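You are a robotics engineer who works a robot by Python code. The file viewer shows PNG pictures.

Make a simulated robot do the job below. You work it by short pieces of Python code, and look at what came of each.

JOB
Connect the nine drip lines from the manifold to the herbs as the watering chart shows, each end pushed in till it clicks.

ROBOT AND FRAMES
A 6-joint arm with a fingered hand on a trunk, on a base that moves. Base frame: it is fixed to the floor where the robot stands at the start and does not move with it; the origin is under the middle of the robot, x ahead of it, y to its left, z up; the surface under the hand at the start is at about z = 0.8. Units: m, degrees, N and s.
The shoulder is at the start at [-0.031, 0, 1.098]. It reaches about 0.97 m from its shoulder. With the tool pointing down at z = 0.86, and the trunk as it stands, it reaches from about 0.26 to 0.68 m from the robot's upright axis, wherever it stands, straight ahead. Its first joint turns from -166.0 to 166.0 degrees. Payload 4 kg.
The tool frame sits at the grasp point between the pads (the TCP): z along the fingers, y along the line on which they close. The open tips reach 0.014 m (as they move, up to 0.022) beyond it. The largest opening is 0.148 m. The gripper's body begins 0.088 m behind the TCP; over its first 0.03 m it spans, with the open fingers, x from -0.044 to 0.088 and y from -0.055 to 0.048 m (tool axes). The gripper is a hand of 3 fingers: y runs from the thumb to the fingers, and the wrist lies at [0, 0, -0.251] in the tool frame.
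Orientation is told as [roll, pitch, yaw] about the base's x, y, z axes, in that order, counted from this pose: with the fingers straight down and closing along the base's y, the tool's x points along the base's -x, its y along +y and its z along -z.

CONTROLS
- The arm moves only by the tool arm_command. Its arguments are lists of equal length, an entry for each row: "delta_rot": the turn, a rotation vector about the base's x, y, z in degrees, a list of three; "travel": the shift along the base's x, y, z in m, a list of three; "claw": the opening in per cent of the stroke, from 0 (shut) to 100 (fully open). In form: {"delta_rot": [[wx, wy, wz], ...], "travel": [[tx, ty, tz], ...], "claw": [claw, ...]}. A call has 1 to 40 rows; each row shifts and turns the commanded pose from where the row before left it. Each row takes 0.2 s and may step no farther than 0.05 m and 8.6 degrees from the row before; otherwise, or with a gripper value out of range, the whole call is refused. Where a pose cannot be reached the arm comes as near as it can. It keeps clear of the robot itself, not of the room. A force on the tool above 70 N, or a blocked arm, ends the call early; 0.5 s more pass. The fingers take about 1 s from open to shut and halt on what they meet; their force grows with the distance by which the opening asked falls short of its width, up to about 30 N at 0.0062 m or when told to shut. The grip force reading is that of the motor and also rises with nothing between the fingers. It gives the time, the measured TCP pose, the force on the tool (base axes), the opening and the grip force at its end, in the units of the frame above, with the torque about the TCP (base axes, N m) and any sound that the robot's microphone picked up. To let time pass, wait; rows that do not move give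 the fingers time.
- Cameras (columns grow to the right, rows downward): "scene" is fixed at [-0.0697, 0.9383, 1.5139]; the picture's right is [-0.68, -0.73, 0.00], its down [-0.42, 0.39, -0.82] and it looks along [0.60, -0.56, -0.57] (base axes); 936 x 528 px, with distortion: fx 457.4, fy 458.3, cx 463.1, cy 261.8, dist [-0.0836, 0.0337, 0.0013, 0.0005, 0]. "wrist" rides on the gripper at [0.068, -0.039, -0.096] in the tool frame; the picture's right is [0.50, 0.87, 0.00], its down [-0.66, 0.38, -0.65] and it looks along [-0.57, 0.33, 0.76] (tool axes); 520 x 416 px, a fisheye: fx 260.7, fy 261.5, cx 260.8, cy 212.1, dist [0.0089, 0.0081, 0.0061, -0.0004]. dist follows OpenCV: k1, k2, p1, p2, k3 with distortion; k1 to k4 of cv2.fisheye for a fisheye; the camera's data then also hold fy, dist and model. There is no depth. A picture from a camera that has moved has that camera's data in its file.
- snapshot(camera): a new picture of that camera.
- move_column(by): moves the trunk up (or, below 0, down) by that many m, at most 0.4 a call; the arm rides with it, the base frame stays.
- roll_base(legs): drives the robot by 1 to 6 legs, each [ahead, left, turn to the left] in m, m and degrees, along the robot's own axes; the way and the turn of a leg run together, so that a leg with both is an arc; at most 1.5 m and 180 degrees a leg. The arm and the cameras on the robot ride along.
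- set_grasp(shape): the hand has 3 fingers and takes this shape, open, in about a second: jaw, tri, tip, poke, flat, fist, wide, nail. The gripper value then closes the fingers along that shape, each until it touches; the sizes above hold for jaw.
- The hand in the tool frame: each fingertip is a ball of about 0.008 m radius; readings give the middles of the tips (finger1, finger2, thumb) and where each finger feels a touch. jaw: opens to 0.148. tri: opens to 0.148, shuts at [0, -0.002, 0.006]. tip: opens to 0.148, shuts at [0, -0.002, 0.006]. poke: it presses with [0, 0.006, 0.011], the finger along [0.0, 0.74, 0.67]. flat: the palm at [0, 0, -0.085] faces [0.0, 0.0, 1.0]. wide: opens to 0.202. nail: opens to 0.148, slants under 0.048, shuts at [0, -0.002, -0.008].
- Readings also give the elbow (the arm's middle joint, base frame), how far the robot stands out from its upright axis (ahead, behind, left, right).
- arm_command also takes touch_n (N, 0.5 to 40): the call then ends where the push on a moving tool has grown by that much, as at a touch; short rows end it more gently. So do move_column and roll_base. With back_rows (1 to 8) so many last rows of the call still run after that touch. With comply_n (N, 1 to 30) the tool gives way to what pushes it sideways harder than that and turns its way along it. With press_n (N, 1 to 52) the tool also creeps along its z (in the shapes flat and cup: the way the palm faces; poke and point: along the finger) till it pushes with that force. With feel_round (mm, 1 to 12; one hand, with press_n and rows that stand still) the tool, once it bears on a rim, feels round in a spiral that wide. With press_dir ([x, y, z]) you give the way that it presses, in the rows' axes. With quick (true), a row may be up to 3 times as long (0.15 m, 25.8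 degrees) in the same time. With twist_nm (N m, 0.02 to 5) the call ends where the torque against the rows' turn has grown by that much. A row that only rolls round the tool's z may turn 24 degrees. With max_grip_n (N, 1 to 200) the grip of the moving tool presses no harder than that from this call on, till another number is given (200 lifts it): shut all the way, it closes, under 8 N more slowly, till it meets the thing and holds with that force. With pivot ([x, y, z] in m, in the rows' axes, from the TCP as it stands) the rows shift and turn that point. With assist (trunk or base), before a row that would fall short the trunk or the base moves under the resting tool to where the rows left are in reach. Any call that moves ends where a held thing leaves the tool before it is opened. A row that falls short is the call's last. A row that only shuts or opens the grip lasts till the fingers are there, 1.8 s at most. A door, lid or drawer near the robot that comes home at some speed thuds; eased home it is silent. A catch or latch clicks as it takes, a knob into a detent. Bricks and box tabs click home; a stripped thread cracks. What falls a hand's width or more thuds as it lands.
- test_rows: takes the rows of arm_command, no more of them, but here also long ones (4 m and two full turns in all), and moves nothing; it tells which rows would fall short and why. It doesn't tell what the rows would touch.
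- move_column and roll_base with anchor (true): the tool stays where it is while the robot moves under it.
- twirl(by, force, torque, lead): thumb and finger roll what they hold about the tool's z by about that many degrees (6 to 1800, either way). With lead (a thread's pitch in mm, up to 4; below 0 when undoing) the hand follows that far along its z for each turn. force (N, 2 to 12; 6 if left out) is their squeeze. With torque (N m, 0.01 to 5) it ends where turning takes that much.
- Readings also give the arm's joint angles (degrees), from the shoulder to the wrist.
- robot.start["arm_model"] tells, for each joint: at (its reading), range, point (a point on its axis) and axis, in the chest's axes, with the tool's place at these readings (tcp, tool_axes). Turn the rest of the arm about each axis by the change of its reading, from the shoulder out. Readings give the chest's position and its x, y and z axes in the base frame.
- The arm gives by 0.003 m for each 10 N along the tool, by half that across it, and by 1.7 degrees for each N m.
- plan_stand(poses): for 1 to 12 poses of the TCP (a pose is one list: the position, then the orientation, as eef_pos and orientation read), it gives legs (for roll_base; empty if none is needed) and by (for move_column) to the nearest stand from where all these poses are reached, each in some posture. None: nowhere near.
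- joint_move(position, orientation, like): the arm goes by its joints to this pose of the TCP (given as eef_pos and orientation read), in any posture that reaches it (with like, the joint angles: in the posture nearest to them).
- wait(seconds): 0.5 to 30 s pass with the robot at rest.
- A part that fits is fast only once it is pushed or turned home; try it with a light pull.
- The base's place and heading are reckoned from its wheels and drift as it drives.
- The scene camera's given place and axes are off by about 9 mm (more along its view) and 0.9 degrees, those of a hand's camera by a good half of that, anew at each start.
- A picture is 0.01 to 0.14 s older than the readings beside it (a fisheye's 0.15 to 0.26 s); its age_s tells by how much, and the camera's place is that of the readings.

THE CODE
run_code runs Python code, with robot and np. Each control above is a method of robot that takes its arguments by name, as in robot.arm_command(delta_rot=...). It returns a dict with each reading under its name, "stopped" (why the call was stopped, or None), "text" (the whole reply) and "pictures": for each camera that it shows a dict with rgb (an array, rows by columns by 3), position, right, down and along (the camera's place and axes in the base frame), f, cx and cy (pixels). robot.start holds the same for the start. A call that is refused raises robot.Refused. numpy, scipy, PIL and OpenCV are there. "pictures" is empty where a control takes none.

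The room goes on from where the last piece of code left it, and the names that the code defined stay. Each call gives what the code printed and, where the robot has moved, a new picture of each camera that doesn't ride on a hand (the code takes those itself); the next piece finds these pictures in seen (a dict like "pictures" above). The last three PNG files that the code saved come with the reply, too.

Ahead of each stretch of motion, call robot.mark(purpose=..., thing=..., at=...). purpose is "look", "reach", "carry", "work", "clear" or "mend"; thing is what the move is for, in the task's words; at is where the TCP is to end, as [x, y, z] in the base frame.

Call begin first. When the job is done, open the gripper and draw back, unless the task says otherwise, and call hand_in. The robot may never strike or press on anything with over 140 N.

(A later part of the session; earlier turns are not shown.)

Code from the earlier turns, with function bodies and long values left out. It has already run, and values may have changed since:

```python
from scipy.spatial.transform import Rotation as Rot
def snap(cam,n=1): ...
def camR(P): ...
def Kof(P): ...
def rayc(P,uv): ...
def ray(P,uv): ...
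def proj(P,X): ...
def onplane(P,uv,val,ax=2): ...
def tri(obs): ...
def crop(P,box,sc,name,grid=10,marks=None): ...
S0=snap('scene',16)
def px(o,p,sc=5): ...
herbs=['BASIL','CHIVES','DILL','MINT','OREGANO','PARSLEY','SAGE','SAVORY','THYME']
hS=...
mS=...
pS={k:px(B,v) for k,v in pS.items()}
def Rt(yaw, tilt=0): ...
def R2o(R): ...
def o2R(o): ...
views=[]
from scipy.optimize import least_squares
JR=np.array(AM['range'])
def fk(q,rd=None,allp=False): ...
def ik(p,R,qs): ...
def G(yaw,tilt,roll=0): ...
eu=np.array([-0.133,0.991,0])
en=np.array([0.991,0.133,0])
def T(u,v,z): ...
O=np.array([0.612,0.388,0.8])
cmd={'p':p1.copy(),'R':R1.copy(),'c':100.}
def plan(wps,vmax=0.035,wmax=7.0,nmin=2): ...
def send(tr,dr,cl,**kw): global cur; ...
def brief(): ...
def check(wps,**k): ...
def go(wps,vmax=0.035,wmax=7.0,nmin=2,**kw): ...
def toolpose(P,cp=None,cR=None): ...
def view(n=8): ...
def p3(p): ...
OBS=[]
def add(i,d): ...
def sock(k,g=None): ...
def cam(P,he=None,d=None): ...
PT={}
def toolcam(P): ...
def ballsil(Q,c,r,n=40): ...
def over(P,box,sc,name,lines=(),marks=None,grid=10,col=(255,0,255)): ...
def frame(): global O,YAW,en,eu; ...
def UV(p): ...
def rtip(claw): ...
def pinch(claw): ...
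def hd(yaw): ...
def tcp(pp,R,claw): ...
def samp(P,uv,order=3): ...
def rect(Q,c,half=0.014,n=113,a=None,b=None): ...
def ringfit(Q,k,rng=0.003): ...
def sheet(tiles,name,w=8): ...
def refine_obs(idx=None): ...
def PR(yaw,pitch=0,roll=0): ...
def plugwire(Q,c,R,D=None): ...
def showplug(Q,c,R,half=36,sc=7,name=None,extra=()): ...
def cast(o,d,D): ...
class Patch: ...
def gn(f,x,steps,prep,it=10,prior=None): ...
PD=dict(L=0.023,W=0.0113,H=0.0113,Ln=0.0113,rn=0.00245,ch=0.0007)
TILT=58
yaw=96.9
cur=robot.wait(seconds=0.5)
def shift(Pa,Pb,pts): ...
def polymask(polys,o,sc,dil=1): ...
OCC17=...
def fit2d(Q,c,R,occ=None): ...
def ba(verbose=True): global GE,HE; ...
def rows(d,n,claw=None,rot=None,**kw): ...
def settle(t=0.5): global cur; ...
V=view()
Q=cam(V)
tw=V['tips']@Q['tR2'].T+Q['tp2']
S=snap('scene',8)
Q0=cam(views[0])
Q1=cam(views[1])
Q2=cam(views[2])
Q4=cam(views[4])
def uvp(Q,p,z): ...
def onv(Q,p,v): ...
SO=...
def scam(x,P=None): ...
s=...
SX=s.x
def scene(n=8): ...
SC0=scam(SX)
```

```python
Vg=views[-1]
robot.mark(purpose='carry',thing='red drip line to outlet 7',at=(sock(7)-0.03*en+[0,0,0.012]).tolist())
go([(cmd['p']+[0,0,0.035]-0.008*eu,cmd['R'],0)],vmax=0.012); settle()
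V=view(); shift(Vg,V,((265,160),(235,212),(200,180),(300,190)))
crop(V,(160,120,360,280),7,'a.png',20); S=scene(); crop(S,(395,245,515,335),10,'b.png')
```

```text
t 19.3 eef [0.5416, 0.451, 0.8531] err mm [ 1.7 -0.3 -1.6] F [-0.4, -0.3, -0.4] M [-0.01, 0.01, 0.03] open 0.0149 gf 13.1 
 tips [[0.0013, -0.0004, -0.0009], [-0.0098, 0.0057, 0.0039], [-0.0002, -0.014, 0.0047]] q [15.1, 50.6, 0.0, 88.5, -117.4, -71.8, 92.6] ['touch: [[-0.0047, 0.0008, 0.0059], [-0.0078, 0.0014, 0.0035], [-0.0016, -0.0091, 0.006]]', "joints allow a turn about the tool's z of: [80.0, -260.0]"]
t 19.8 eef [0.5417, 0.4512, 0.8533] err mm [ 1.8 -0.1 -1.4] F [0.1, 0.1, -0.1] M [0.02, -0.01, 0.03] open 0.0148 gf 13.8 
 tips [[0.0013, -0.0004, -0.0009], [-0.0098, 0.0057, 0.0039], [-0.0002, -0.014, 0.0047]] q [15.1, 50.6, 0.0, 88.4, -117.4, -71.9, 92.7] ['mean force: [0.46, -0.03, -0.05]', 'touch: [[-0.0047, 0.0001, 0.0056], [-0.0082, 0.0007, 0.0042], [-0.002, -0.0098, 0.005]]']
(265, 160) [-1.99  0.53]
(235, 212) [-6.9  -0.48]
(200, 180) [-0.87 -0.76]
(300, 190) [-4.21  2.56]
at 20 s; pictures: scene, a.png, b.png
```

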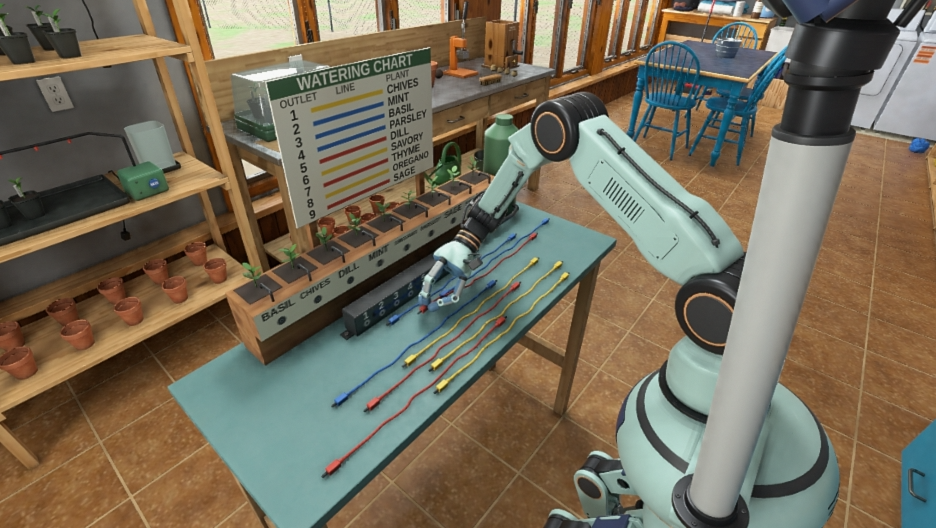

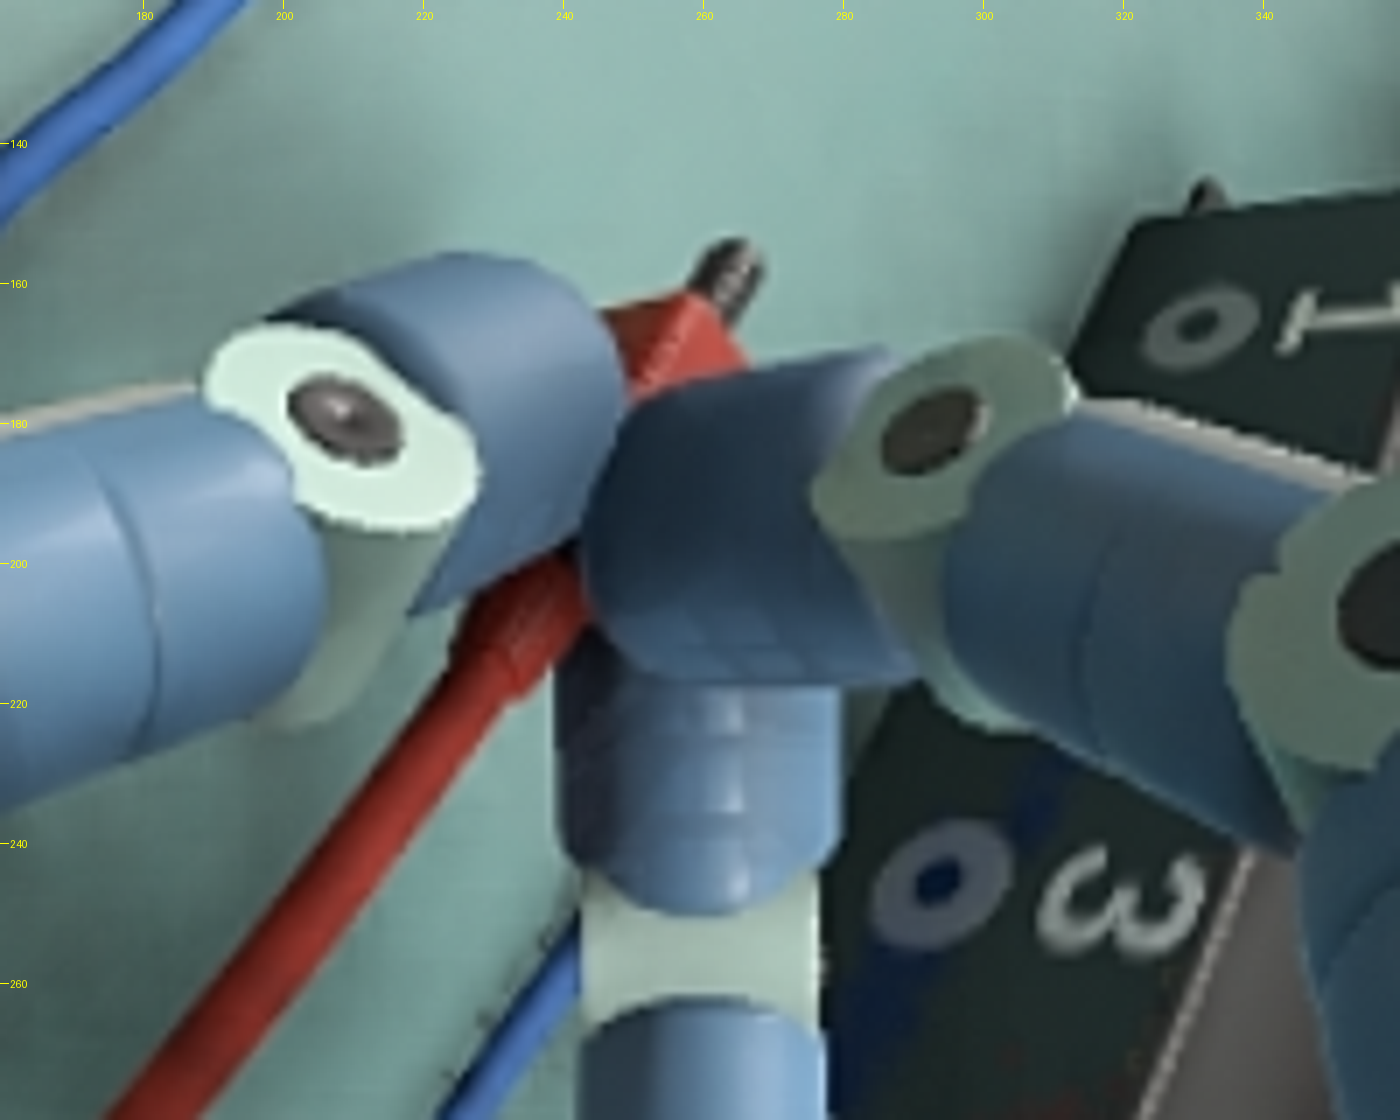

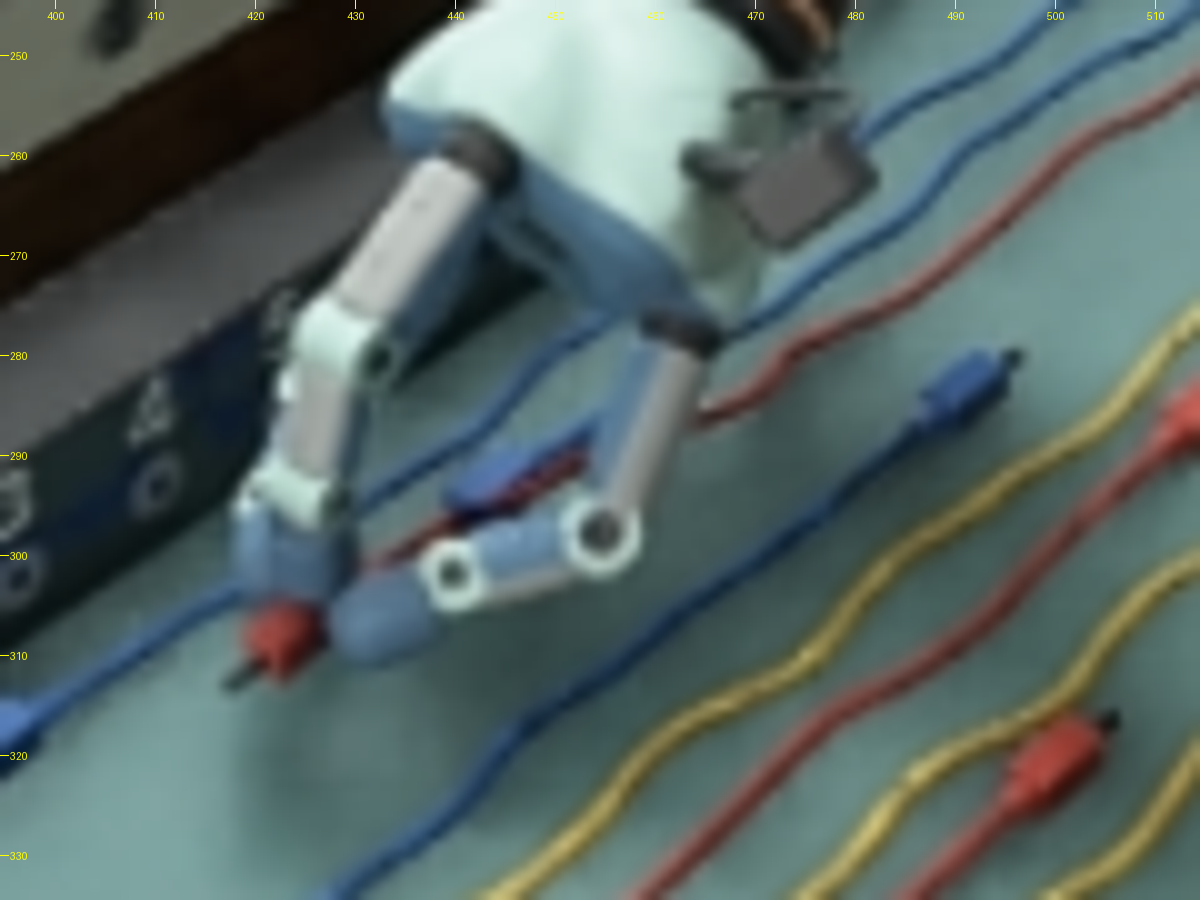

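```python
OCCG=polymask([[(0,415),(190,385),(260,322),(350,283),(450,253),(520,258),(580,285),(615,330),(626,400),(600,470),(580,535),(480,590),(410,615),(330,720),(0,810)],[(582,530),(595,460),(630,408),(700,382),(880,345),(1000,335),(1400,470),(1400,900),(920,682),(670,680),(615,645),(590,600)],[(555,660),(590,620),(840,680),(840,1120),(560,1120)]],(160,120),7,dil=2)
OCCG|=polymask([[(560,330),(700,380),(620,600),(560,560)]],(160,120),7,dil=0)*0
RG=G(0,TILT).T   # nominal plug axes in the tool frame
def fithand(P,x0=None,occ=None,prior=(2,0.6,2,2.5,8,4),it=12,show='a.png',rg=None):
    """x: mm along/left/up of the body centre from the nominal place, yaw, pitch, roll"""
    Q=toolcam(P); rg=RG if rg is None else rg; occ=OCCG if occ is None else occ
    c0=np.array([-0.0050,-0.0040,0.0043])+rg@[0.0085,0,-0.002]
    un=lambda x:(c0+rg@x[:3]*1e-3,rg@PR(*x[3:]),PD)
    x0=np.zeros(6) if x0 is None else np.array(x0,float)
    p=Patch(Q,*un(x0)[:2],occ,m=22)
    x,sd,rms=gn(lambda x:p.res(*un(x)),x0,[.25,.25,.25,1,1,2],lambda x:p.prep(*un(x)),it=it,prior=prior)
    c,R,_=un(x); print('inhand',x.round(2),'sd',sd.round(2),'rms',round(rms,2))
    if show:
        t=np.linspace(0,2*np.pi,25); ex=[proj(Q,c+np.c_[0*t-0.0195,.003*np.cos(t),.003*np.sin(t)]@R.T),proj(Q,[c+R[:,0]*s for s in np.linspace(-0.045,0.04,9)])]
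        showplug(Q,c,R,half=50,sc=10,name=show,extra=ex)
    return c,R,x
cH,RH,xH=fithand(V)
print((V['tips']-cH)@RH*1e3)
print((np.array(cur['touch'])-cH)@RH*1e3)
Qc=cam(V); showplug(S,Qc['tp2']+Qc['tR2']@cH,Qc['tR2']@RH,half=20,sc=20,name='b.png')
```

```text
inhand [-1.05  0.21 -1.3  -1.03 -4.34  1.21] sd [0.15 0.13 0.2  0.2  0.27 0.48] rms 0.86
[[ -8.9138  -0.0804  11.5708]
 [ -7.514  -11.0683   3.7754]
 [ -7.9122  10.7442   1.5511]]
[[-5.3914 -3.6165  4.2504]
 [-7.858  -5.9702  2.5339]
 [-7.3136  6.2257  1.9932]]
at 20 s; pictures: a.png, b.png
```

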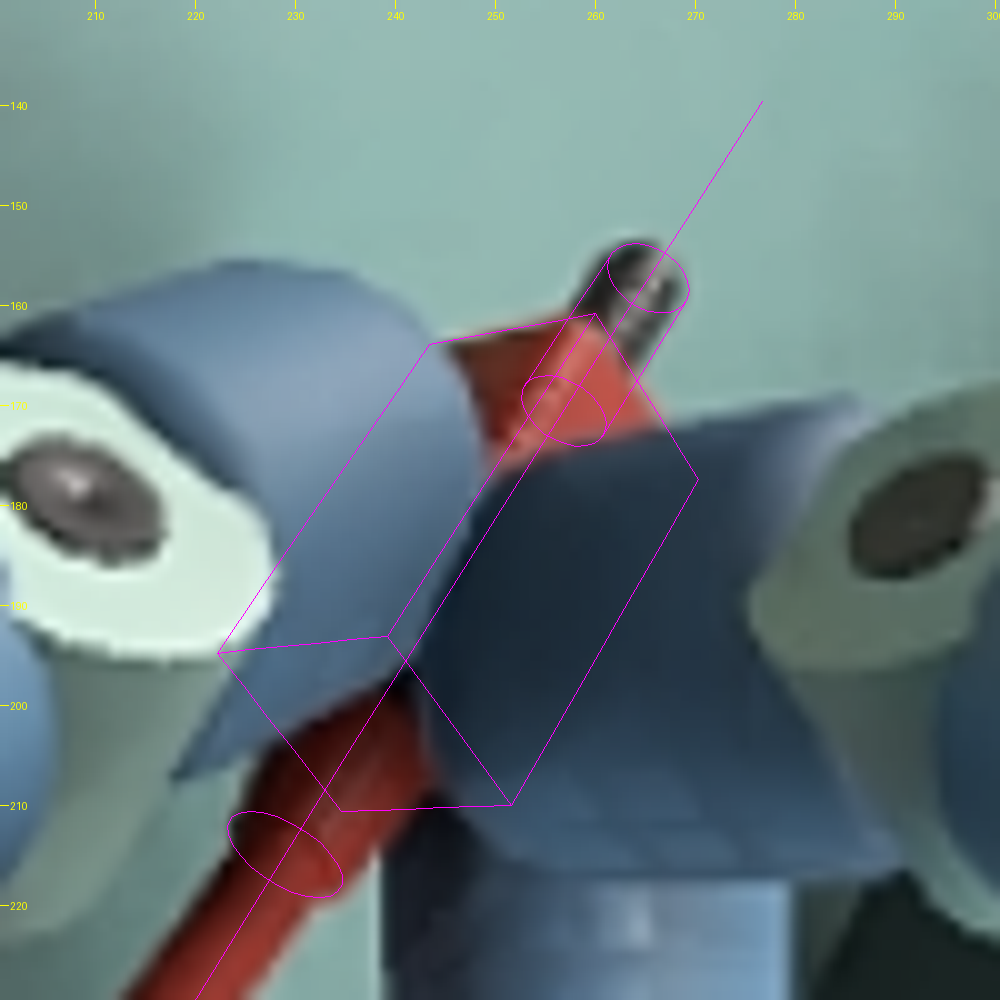

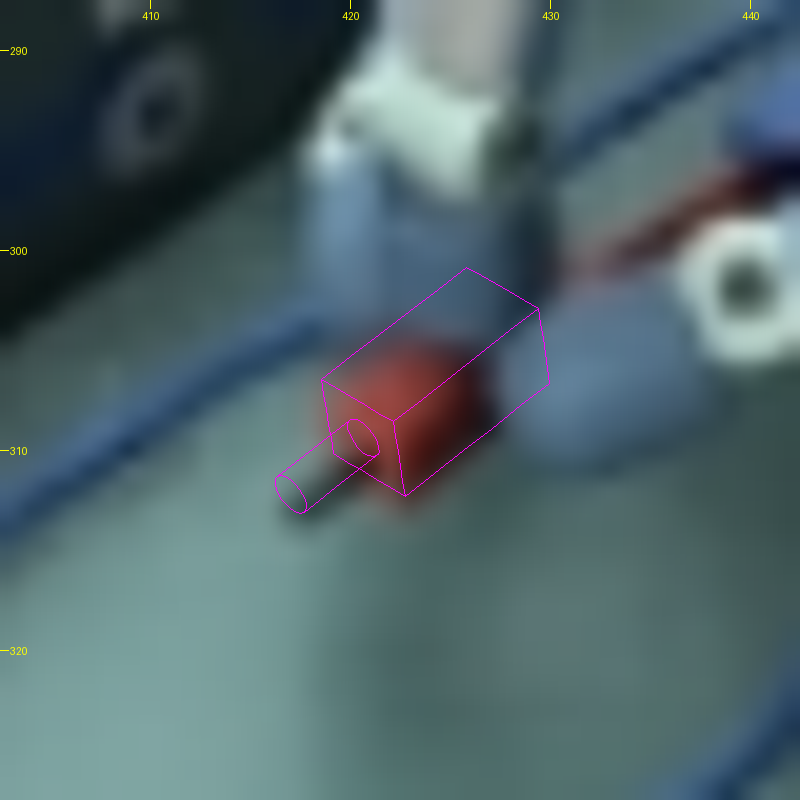

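```python
print('thumb joints',onplane(toolcam(views[4]),[p3((349,587)),p3((591,521)),p3((290,1150))],0.0105,0))
BOX={'manifold':((-.206,.206),(-.04,0),(0,.056)),'planter':((-.39,.39),(-.13,-.052),(.086,.151)),'pbase':((-.39,.39),(-.15,-.08),(0,.09)),'plants':((-.37,.37),(-.15,-.062),(.15,.22)),'chart':((-.25,.25),(-.2,-.16),(.15,.55)),'bottle':((-.51,-.42),(-.15,-.06),(0,.27)),'hose':((-.48,-.2),(-.05,-.02),(0.014,.028))}
def hand(p,R,claw):
    r=rtip(claw) if claw>11 else 0.0135; S_=[]
    for a in (30,150,270):
        e=np.array([np.cos(np.radians(a)),np.sin(np.radians(a)),0])
        for rr,z,s in ((r,.005,.009),(r+.016,-.019,.010),((r+.016+.043+r*.45)/2,-.034,.010),(.043+r*.45,-.049,.012),(.04,-.093,.012)): S_.append((e*rr+[0,0,z],s))
    S_+=[(np.array([0,0,-.118]),.046),(np.array([0,0,-.17]),.04),(np.array([0,0,-.21]),.045),(np.array([0,0,-.251]),.055),(np.array([.069,-.039,-.102]),.019)]
    X=np.array([s[0] for s in S_])@R.T+p-O; return np.c_[X@eu,-X@en,X[:,2]],np.array([s[1] for s in S_])
def clearance(p,R,claw):
    X,r=hand(p,R,claw); out={}
    for k,b in BOX.items():
        b=np.array(b); d=np.linalg.norm(np.maximum(np.maximum(b[:,0]-X,X-b[:,1]),0),axis=1)-r; out[k]=d.min()
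    out['table']=(X[:,2]-r)[[i for i in range(len(r)) if i not in(0,5,10)]].min(); return out
def check(wps,**k):
    tr,dr,cl,PP,RR=plan(wps,**k); q=np.array(cur['joint angles']); Q=[]; cm={}; good=True
    for p,R,c in zip(PP,RR.as_matrix(),np.r_[cl[0],cl]):
        q,e=ik(p,R,q); Q.append(q)
        if e>1e-3: print('IK fail',p); good=False
        for kk,v in clearance(p,R,c).items(): cm[kk]=min(cm.get(kk,9),v)
    Q=np.array(Q); ok=good and bool(((Q>=JR[:,0]+1)|(np.arange(7)==2)).all() and ((Q<=JR[:,1]-1)|(np.arange(7)==2)).all()) and min(cm.values())>0.001
    print('rows',len(tr),'ok',ok,'min',Q.min(0).round(0),'max',Q.max(0).round(0),'step',np.abs(np.diff(Q,axis=0)).max().round(0),{k:round(v*1e3) for k,v in cm.items() if v<0.03}); return ok
def tipH(): return cH+RH[:,0]*(PD['L']/2+PD['Ln'])
def hold(tip,yaw,pitch=0):
    R=PR(yaw,pitch,xH[5])@RH.T; return (np.array(tip)-R@tipH(),R,0)
tgt=sock(7)
wp=[hold(T(0.04,0.065,0.06),70,-4),hold(T(-0.05,0.04,0.05),30,-2),hold(tgt-0.012*en,YAW)]
if check(wp,vmax=0.025,wmax=6):
    go(wp,vmax=0.025,wmax=6); settle(); V=view(); crop(V,(0,0,520,416),3,'a.png',20); cH,RH,xH=fithand(V,xH,show='b.png'); S=scene(); crop(S,(380,200,580,340),7,'c.png',20)
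```

```text
thumb joints [[ 0.0105 -0.0508 -0.0422]
 [ 0.0105 -0.0308 -0.0166]
 [ 0.0105 -0.0384 -0.0887]]
rows 16 ok True min [  14.   39.    0.   88. -117.  -72.   63.] max [ 24.  50.   0. 128. -15. -58.  93.] step 9.0 {'manifold': 23, 'table': 19}
t 23.4 eef [0.5912, 0.297, 0.8314] err mm [-0.7 -1.  -1.9] F [0.1, -0.2, -0.3] M [0.01, 0.02, 0.0] open 0.015 gf 14.8 
 tips [[0.0, 0.0002, -0.0017], [-0.011, 0.0049, 0.0043], [-0.0002, -0.014, 0.0047]] q [14.4, 44.5, 0.0, 126.7, -15.1, -63.0, 62.2] ['touch: [[-0.0052, -0.0004, 0.0062], [-0.0079, 0.0005, 0.0042], [-0.0017, -0.0095, 0.0056]]', "joints allow a turn about the tool's z of: [110.0, -230.0]"]
t 23.9 eef [0.5909, 0.2972, 0.8315] err mm [-1.  -0.8 -1.8] F [0.7, 0.0, -0.3] M [-0.04, 0.02, -0.02] open 0.015 gf 14.4 
 tips [[0.0, 0.0002, -0.0017], [-0.011, 0.0049, 0.0043], [-0.0002, -0.014, 0.0047]] q [14.3, 44.5, 0.0, 126.8, -15.1, -63.0, 62.2] ['mean force: [0.15, 0.33, 0.11]', 'touch: [[-0.0049, 0.0001, 0.0057], [-0.0083, 0.001, 0.0044], [-0.0023, -0.0097, 0.0045]]']
inhand [ 0.12 -0.93 -2.88 -0.92 -3.96 -1.9 ] sd [0.26 0.22 0.31 0.34 0.46 0.91] rms 0.51
at 24 s; pictures: scene, a.png, b.png, c.png
```

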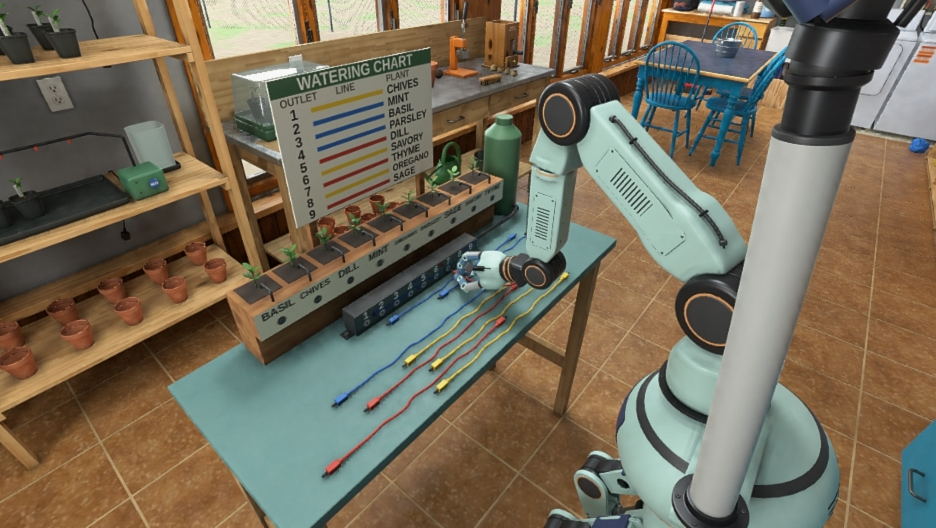

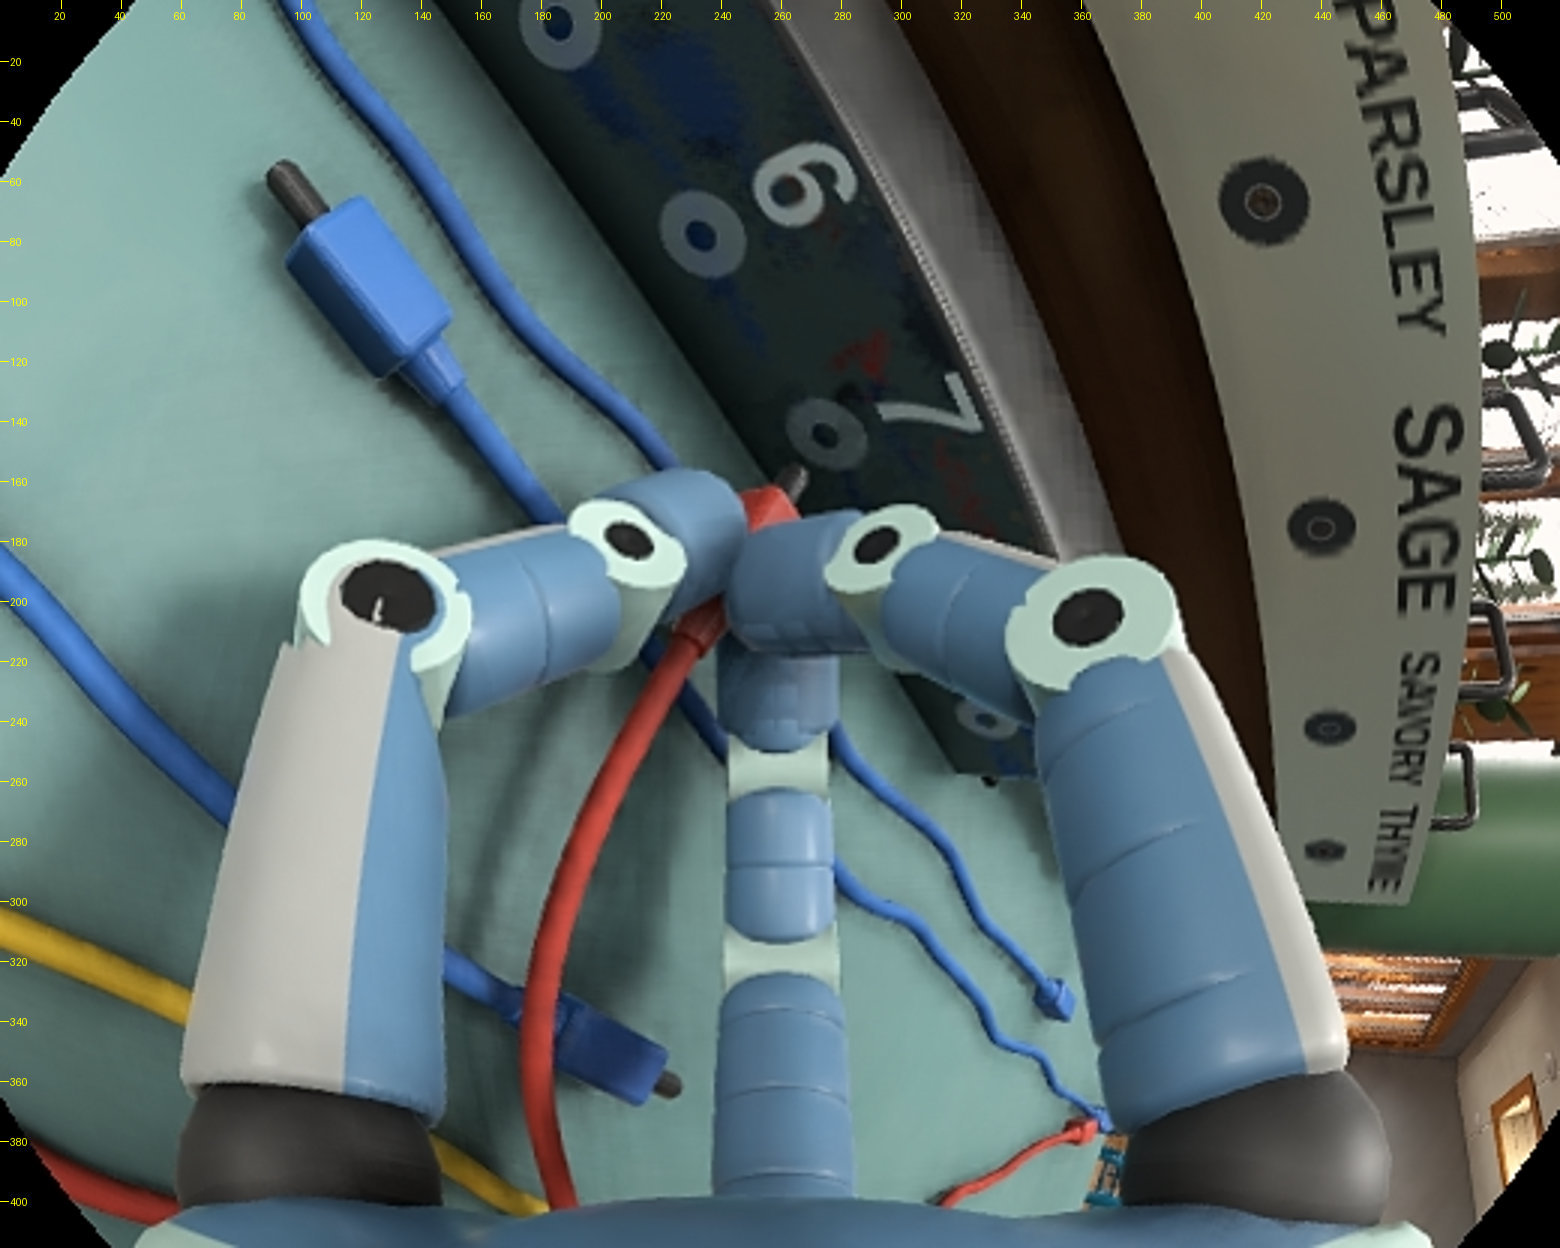

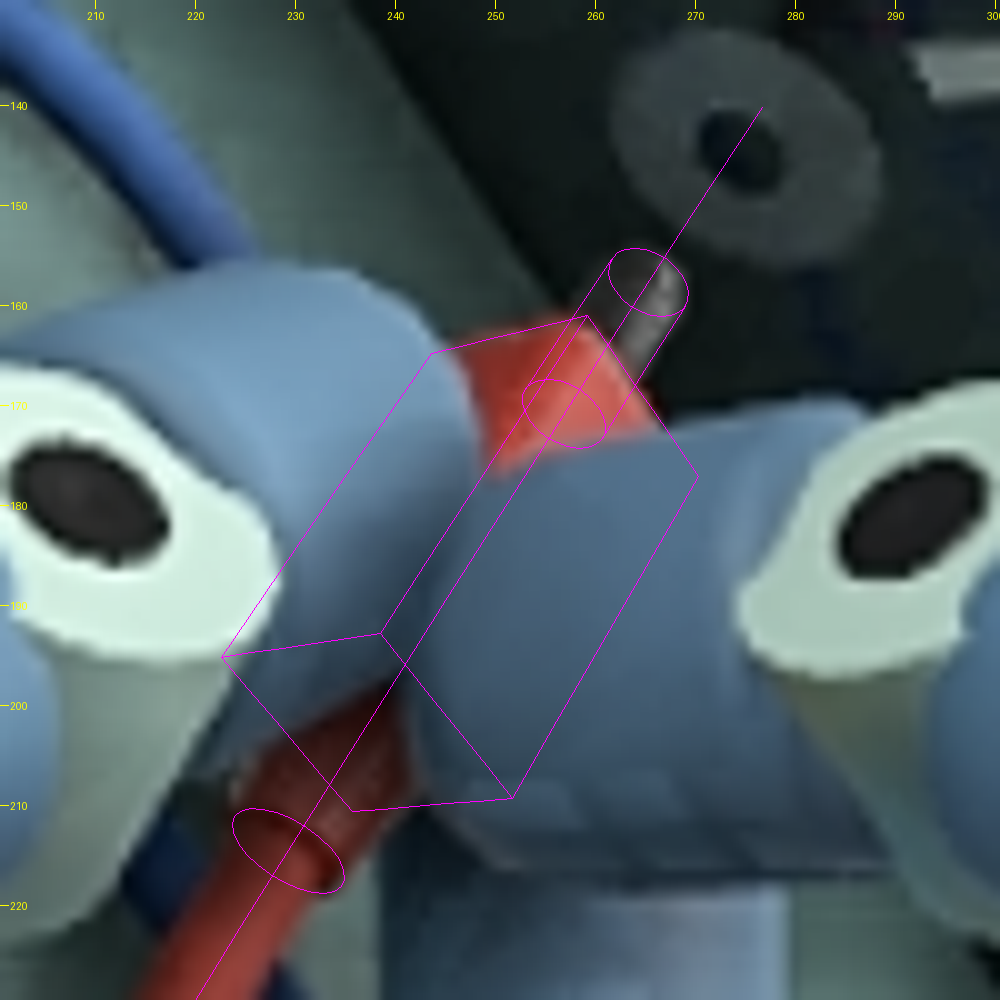

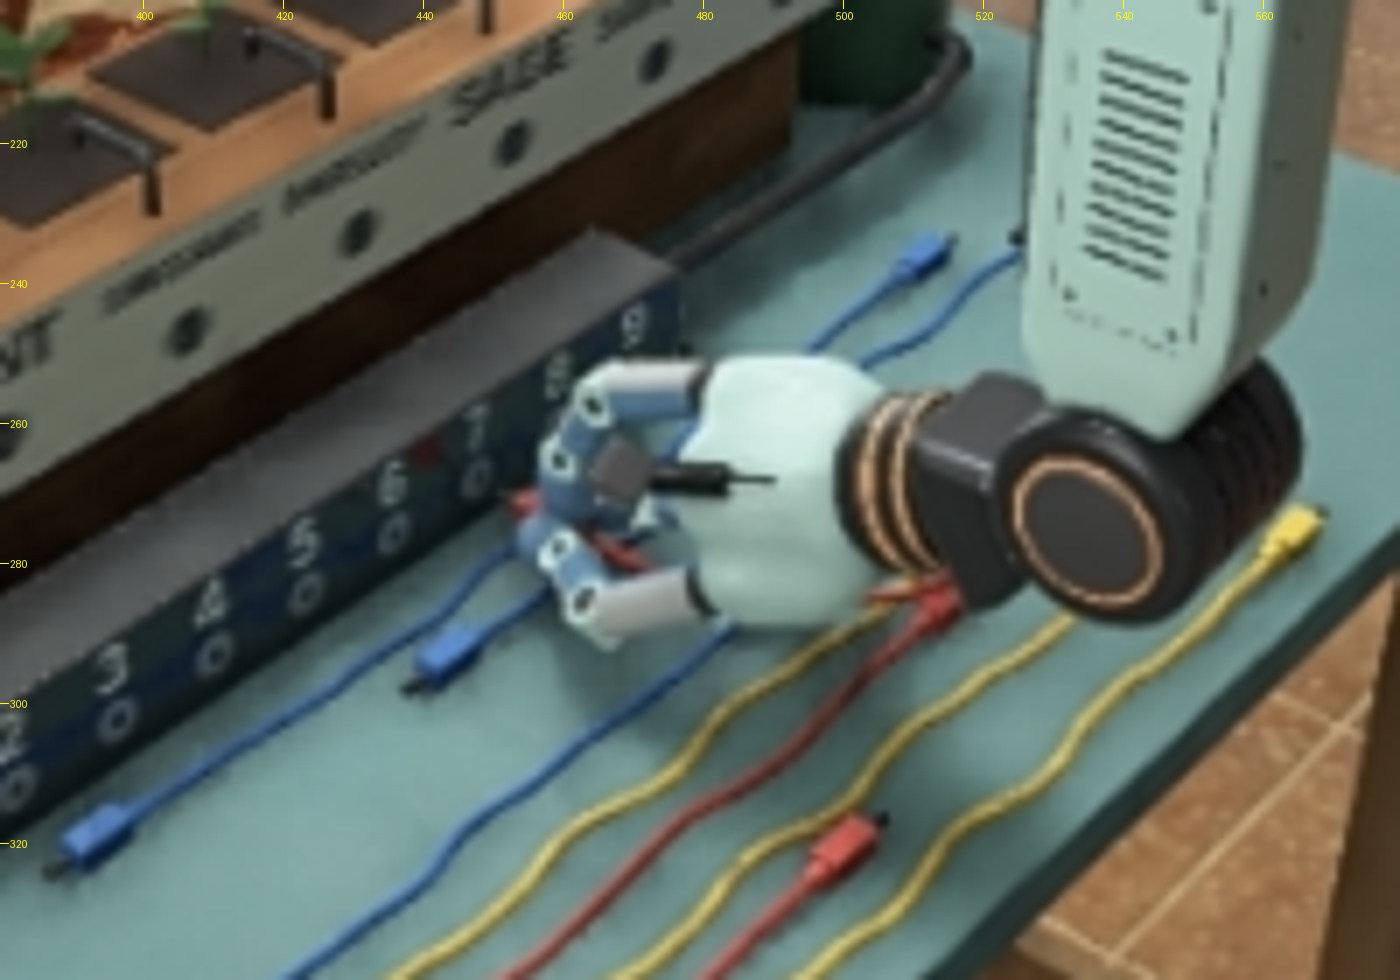

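```python
for Pv in views[5:]: Pv['tp'],Pv['tR']=toolpose(Pv)
def view(n=8):
    P=snap('wrist',n); P['eef']=np.array(cur['eef_pos']); P['R']=o2R(cur['orientation']); P['tips']=np.array(cur['fingertips']); P['cmd']=(cmd['p'].copy(),cmd['R'].copy()); P['touch']=cur.get('touch')
    P['tp'],P['tR']=toolpose(P); P['sig']=1.2; views.append(P); return P
def addrings(i,ks,show=None):
    P=views[i]; OBS[:]=[o for o in OBS if not(o[0]==i and o[1] in ks)]; tl=[]
    for k in ks:
        Q=cam(P); uv,x,X=ringfit(Q,k); OBS.append([i,k,uv,0.4]); print(k,x.round(2),end='; ')
    print()
iv=len(views)-1
addrings(iv,[6,7,'PARSLEY','SAGE','SAVORY','THYME'])
c,rms=fit2d(cam(V),PT['c2L'],PR(96.9)); OBS.append([iv,'c2L',proj(cam(V),c)[0],0.6])
Q=cam(views[5]); c,rms=fit2d(Q,PT['c3L'],PR(96.9),OCC17); OBS.append([5,'c3L',proj(Q,c)[0],0.6]); addrings(5,[3,'BASIL','CHIVES','DILL'])
addrings(7,[1,3,'BASIL','CHIVES'])
ZC=(0.8057,0.0005)
ba(); refine_obs(); ba()
```

```text
6 [-0.23 -1.73]; 7 [-1.14 -1.62]; PARSLEY [-0.43  0.03]; SAGE [-1.31  0.27]; SAVORY [-2.74  0.51]; THYME [-4.26  0.75]; 
3 [ 0.45 -0.01]; BASIL [ 0.04 -0.4 ]; CHIVES [ 0.36 -0.19]; DILL [ 0.33 -0.09]; 
1 [0.24 0.1 ]; 3 [ 0.54 -0.09]; BASIL [-0.46 -0.12]; CHIVES [-0.01 -0.07]; 
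HE [-3.97  2.92  2.39] [0.04 0.04 0.48] sd [0.68 0.51 0.52] [0.18 0.09 0.17]
GE [0.623  0.3941 0.822  0.0449 0.6746 0.4    0.908  0.0849 6.6322] 
sd [  0.71   0.68   0.6    0.17   0.86   0.87   0.71   0.31 238.16]
0 rms 0.23 [-0.3  2.   0. ] [-0.06  0.01  0.02]
1 rms 0.27 [-1.1  0.2  1.1] [-0.16 -0.04  0.53]
2 rms 0.31 [ 0.2 -0.7 -0.4] [-0.03 -0.08 -0.1 ]
3 rms 0.24 [ 0.4  0.2 -0. ] [-0.05  0.03 -0.07]
4 rms 0.22 [-0.6  0.3  0.1] [ 0.03  0.01 -0.02]
5 rms 0.19 [-0.  -0.3  0. ] [ 0.04 -0.02 -0.01]
7 rms 0.21 [ 0.  -0.4  0. ] [-0.   -0.02  0.04]
8 rms 0.35 [ 0.3  0.  -0.3] [0.03 0.01 0.01]
HE [-3.97  2.92  2.39] [0.04 0.04 0.48] sd [0.68 0.51 0.52] [0.18 0.09 0.17]
GE [0.623  0.3941 0.822  0.0449 0.6746 0.4    0.908  0.0849 6.6313] 
sd [  0.71   0.68   0.6    0.17   0.86   0.87   0.71   0.31 238.17]
0 rms 0.23 [-0.3  2.   0. ] [-0.06  0.01  0.02]
1 rms 0.27 [-1.1  0.2  1.1] [-0.16 -0.04  0.53]
2 rms 0.3 [ 0.2 -0.7 -0.4] [-0.02 -0.08 -0.1 ]
3 rms 0.24 [ 0.4  0.2 -0. ] [-0.04  0.03 -0.07]
4 rms 0.22 [-0.6  0.3  0.1] [ 0.03  0.01 -0.02]
5 rms 0.19 [-0.  -0.3  0. ] [ 0.04 -0.02 -0.01]
7 rms 0.21 [ 0.  -0.4  0. ] [-0.   -0.02  0.04]
8 rms 0.35 [ 0.3  0.  -0.3] [0.03 0.02 0.01]
at 24 s; pictures: none, as the robot has not moved
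```

```python
C0=np.array([-0.0050,-0.0040,0.0043])+RG@[0.0085,0,-0.002]
def gn(f,x,steps,prep,it=10,prior=None,mu=None):
    x=np.array(x,float); steps=np.array(steps,float); x0=x.copy() if mu is None else np.array(mu,float); pr=np.zeros(len(x)) if prior is None else 1/np.array(prior,float)**2
    for _ in range(it):
        prep(x); r=f(x); J=np.stack([(f(x+e*steps)-f(x-e*steps))/(2*steps[i]) for i,e in enumerate(np.eye(len(x)))],1); w=0.15/(1+(r/2)**2)
        H=(J.T*w)@J+np.diag(pr); x=x-1.2*np.linalg.solve(H,(J.T*w)@r+pr*(x-x0))
    return x,np.sqrt(np.diag(np.linalg.inv(H))),float(np.sqrt(np.mean(r**2)))
def fithand(P,x0=None,occ=None,mu=(-1,0.2,-1.5,0,-3,0),prior=(2,0.08,1.5,0.7,8,2),it=14,show='a.png',extra=()):
    Q=toolcam(P); occ=OCCG if occ is None else occ
    un=lambda x:(C0+RG@x[:3]*1e-3,RG@PR(*x[3:]),PD)
    x0=np.array(mu if x0 is None else x0,float)
    p=Patch(Q,*un(x0)[:2],occ,m=22)
    x,sd,rms=gn(lambda x:p.res(*un(x)),x0,[.25,.25,.25,1,1,2],lambda x:p.prep(*un(x)),it=it,prior=prior,mu=mu)
    c,R,_=un(x); print('inhand',x.round(2),'sd',sd.round(2),'rms',round(rms,2),'tip',((c+R[:,0]*0.0228-C0)@RG*1e3).round(2))
    if show:
        t=np.linspace(0,2*np.pi,25); ex=[proj(Q,c+np.c_[0*t-0.0195,.003*np.cos(t),.003*np.sin(t)]@R.T),proj(Q,[c+R[:,0]*s for s in np.linspace(-0.045,0.04,9)])]
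        showplug(Q,c,R,half=50,sc=9,name=show,extra=ex+list(extra))
    return c,R,x
fithand(views[7],show=None); cH,RH,xH=fithand(V)
def offset(P,k):
    Q=cam(P); uv,x,X=ringfit(Q,k); tip=Q['tp2']+Q['tR2']@tipH(); ax=Q['tR2']@RH[:,0]; d=X-tip
    o=np.array([d@en,d@eu,d[2]]); print('socket',k,'- tip (in,left,up) mm',(o*1e3).round(2),'ring res',x.round(2),'plug yaw',round(np.degrees(np.arctan2(ax[1],ax[0]))-YAW,1),'pitch',round(np.degrees(np.arcsin(ax[2])),1)); return o
o=offset(V,7)
print((V['tips']-cH)@RH*1e3); print((np.array(cur['touch'])-cH)@RH*1e3)
```

```text
inhand [ 0.1   0.25 -3.23 -0.37 -3.94  0.42] sd [0.11 0.07 0.12 0.22 0.32 0.74] rms 0.75 tip [22.84  0.1  -4.79]
inhand [-0.03  0.19 -3.04 -0.85 -3.78 -0.66] sd [0.13 0.08 0.16 0.38 0.58 1.09] rms 0.52 tip [22.72 -0.14 -4.54]
socket 7 - tip (in,left,up) mm [10.73  0.58  1.97] ring res [-0.03 -0.04] plug yaw 0.4 pitch 0.8
[[-11.0071  -1.6303  12.9568]
 [ -8.9719 -11.0747   3.6966]
 [ -8.9876  10.697    3.6509]]
[[-6.4822 -3.8502  5.6509]
 [-8.7702 -6.347   4.0412]
 [-8.9364  5.9196  3.9873]]
at 24 s; pictures: a.png
```

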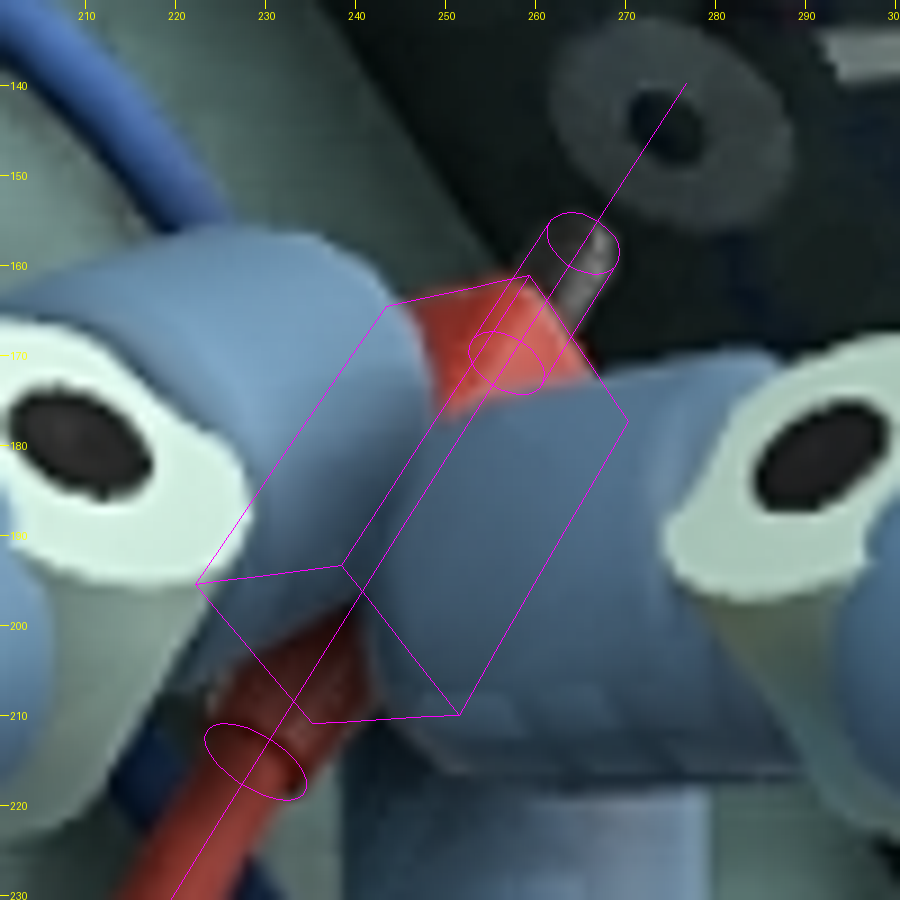

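```python
EZ=np.array([0,0,1.])
robot.mark(purpose='work',thing='red drip line into outlet 7',at=(np.array(cur['eef_pos'])+en*0.022+EZ*0.002).tolist())
d=en*(o[0]-0.002)+eu*o[1]+EZ*o[2]
rows(d,3); settle(); V=view(); cH,RH,xH=fithand(V,xH); addrings(len(views)-1,[6,'PARSLEY','SAGE','SAVORY','THYME']); ba(False); o=offset(V,7)
```

```text
t 24.8 eef [0.6, 0.2981, 0.8345] err mm [-0.5 -1.5 -0.8] F [-0.8, 0.8, -0.3] M [0.03, 0.0, -0.03] open 0.0155 gf 15.0 
 tips [[0.0, 0.0002, -0.0017], [-0.0107, 0.0071, 0.0034], [-0.0001, -0.0136, 0.0044]] q [14.1, 44.2, 0.0, 125.5, -15.0, -61.4, 62.6] ['touch: [[-0.0042, -0.0007, 0.0069], [-0.0086, 0.001, 0.0039], [-0.002, -0.0094, 0.0041]]', "joints allow a turn about the tool's z of: [110.0, -230.0]"]
t 25.3 eef [0.5999, 0.2981, 0.8345] err mm [-0.6 -1.5 -0.8] F [-0.7, -0.2, -0.7] M [0.01, -0.02, 0.01] open 0.0155 gf 15.0 
 tips [[-0.0017, 0.0003, -0.0012], [-0.0107, 0.0071, 0.0034], [-0.0001, -0.0136, 0.0044]] q [14.1, 44.2, 0.0, 125.5, -15.0, -61.4, 62.6] ['mean force: [0.05, 0.1, -0.3]', 'touch: [[-0.0039, -0.0015, 0.0056], [-0.0075, 0.0013, 0.0038], [-0.0017, -0.0088, 0.0042]]']
inhand [ 0.09  0.2  -3.26 -0.62 -5.32  0.07] sd [0.14 0.08 0.17 0.41 0.66 1.15] rms 0.49 tip [22.79 -0.05 -5.37]
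6 [-0.38 -0.  ]; PARSLEY [-0.28 -0.38]; SAGE [ 0.15 -0.29]; SAVORY [ 0.12 -0.26]; THYME [0.37 0.16]; 
socket 7 - tip (in,left,up) mm [1.8  1.44 0.98] ring res [1.13 1.07] plug yaw 0.6 pitch -0.7
at 25 s; pictures: scene, a.png
```

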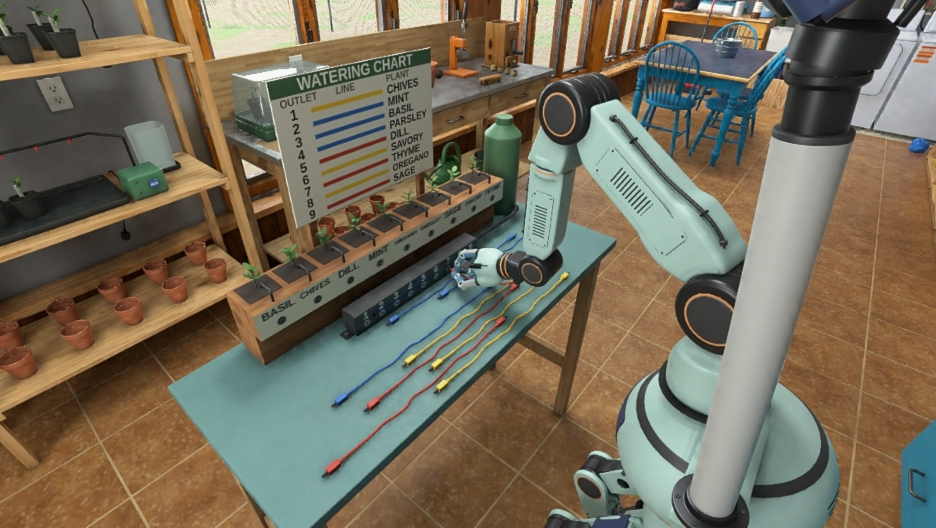

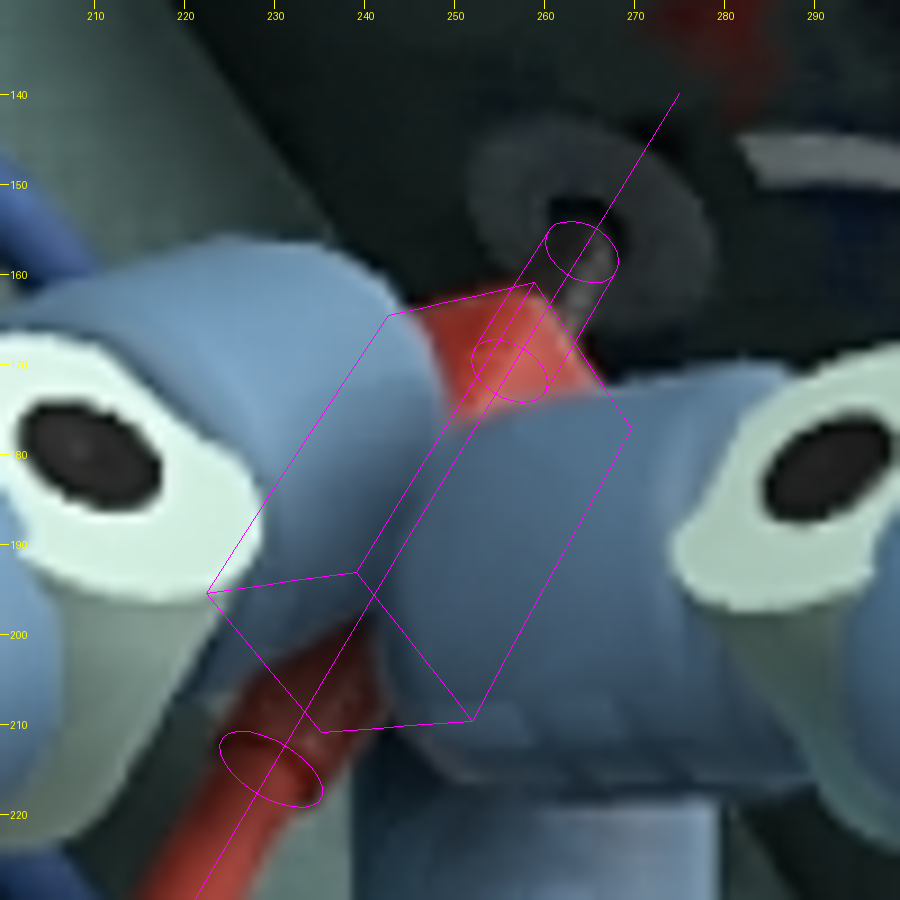

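```python
def offset(P,k,fit=True):
    Q=cam(P); X=ringfit(Q,k)[2] if fit else sock(k); tip=Q['tp2']+Q['tR2']@tipH(); ax=Q['tR2']@RH[:,0]; d=X-tip
    o=np.array([d@en,d@eu,d[2]]); print('socket',k,'- tip (in,left,up) mm',(o*1e3).round(2),'ring res',((X-sock(k))*1e3).round(2),'plug yaw',round(np.degrees(np.arctan2(ax[1],ax[0]))-YAW,1),'pitch',round(np.degrees(np.arcsin(ax[2])),1)); return o
def ringline(P,k):
    t=np.linspace(0,2*np.pi,40); Q=cam(P); return [proj(Q,sock(k)+r*(np.outer(np.cos(t),eu)+np.outer(np.sin(t),EZ))) for r in (0.003,0.0092 if isinstance(k,str) else 0.0084)]
pa=np.array(cur['eef_pos'])
rows(en*0.015+eu*0.0002,13,touch_n=4); settle(); print('went',(np.array(cur['eef_pos'])-pa)@en)
V=view(); addrings(len(views)-1,[6,'PARSLEY','SAGE','SAVORY','THYME']); ba(False); cH,RH,xH=fithand(V,xH,extra=ringline(V,7)); o=offset(V,7,False)
```

```text
t 27.3 eef [0.6049, 0.2986, 0.8353] err mm [0. 0. 0.] F [-1.0, -0.8, -0.6] M [-0.03, 0.05, -0.02] open 0.0152 gf 14.5 
 tips [[-0.0002, -0.0017, -0.0019], [-0.0107, 0.0071, 0.0034], [-0.0001, -0.0136, 0.0044]] q [13.7, 44.2, 0.0, 124.6, -14.7, -60.5, 62.8] ['touch: [[-0.0049, -0.0007, 0.0054], [-0.0081, 0.0003, 0.0048], [-0.0018, -0.0085, 0.0044]]', "joints allow a turn about the tool's z of: [110.0, -230.0]", "stopped in row 7: the force on the tool changed by as much as was asked; the commanded pose now lies on the row's line, as far along as the tool got"]
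t 27.8 eef [0.6049, 0.2986, 0.8352] err mm [ 0.   0.  -0.1] F [-0.8, -0.7, 0.0] M [-0.02, -0.01, 0.02] open 0.0152 gf 15.0 
 tips [[-0.0002, -0.0017, -0.0019], [-0.0107, 0.0071, 0.0034], [-0.0001, -0.0136, 0.0044]] q [13.7, 44.2, 0.0, 124.6, -14.7, -60.6, 62.8] ['mean force: [-1.21, -0.66, -0.05]', 'touch: [[-0.0056, -0.0008, 0.0056], [-0.0077, 0.0007, 0.0036], [-0.0023, -0.0095, 0.0042]]']
went 0.005024318446979311
6 [-1.07  0.62]; PARSLEY [-0.92  0.53]; SAGE [-0.56  0.59]; SAVORY [-0.54  0.66]; THYME [0.38 2.69]; 
inhand [-1.1   0.18 -2.88 -0.68 -7.12 -0.08] sd [0.17 0.08 0.23 0.49 0.84 1.35] rms 0.49 tip [21.52 -0.08 -5.7 ]
socket 7 - tip (in,left,up) mm [-2.55 -0.63 -0.18] ring res [0. 0. 0.] plug yaw 0.6 pitch -2.6
at 28 s; pictures: scene, a.png
```

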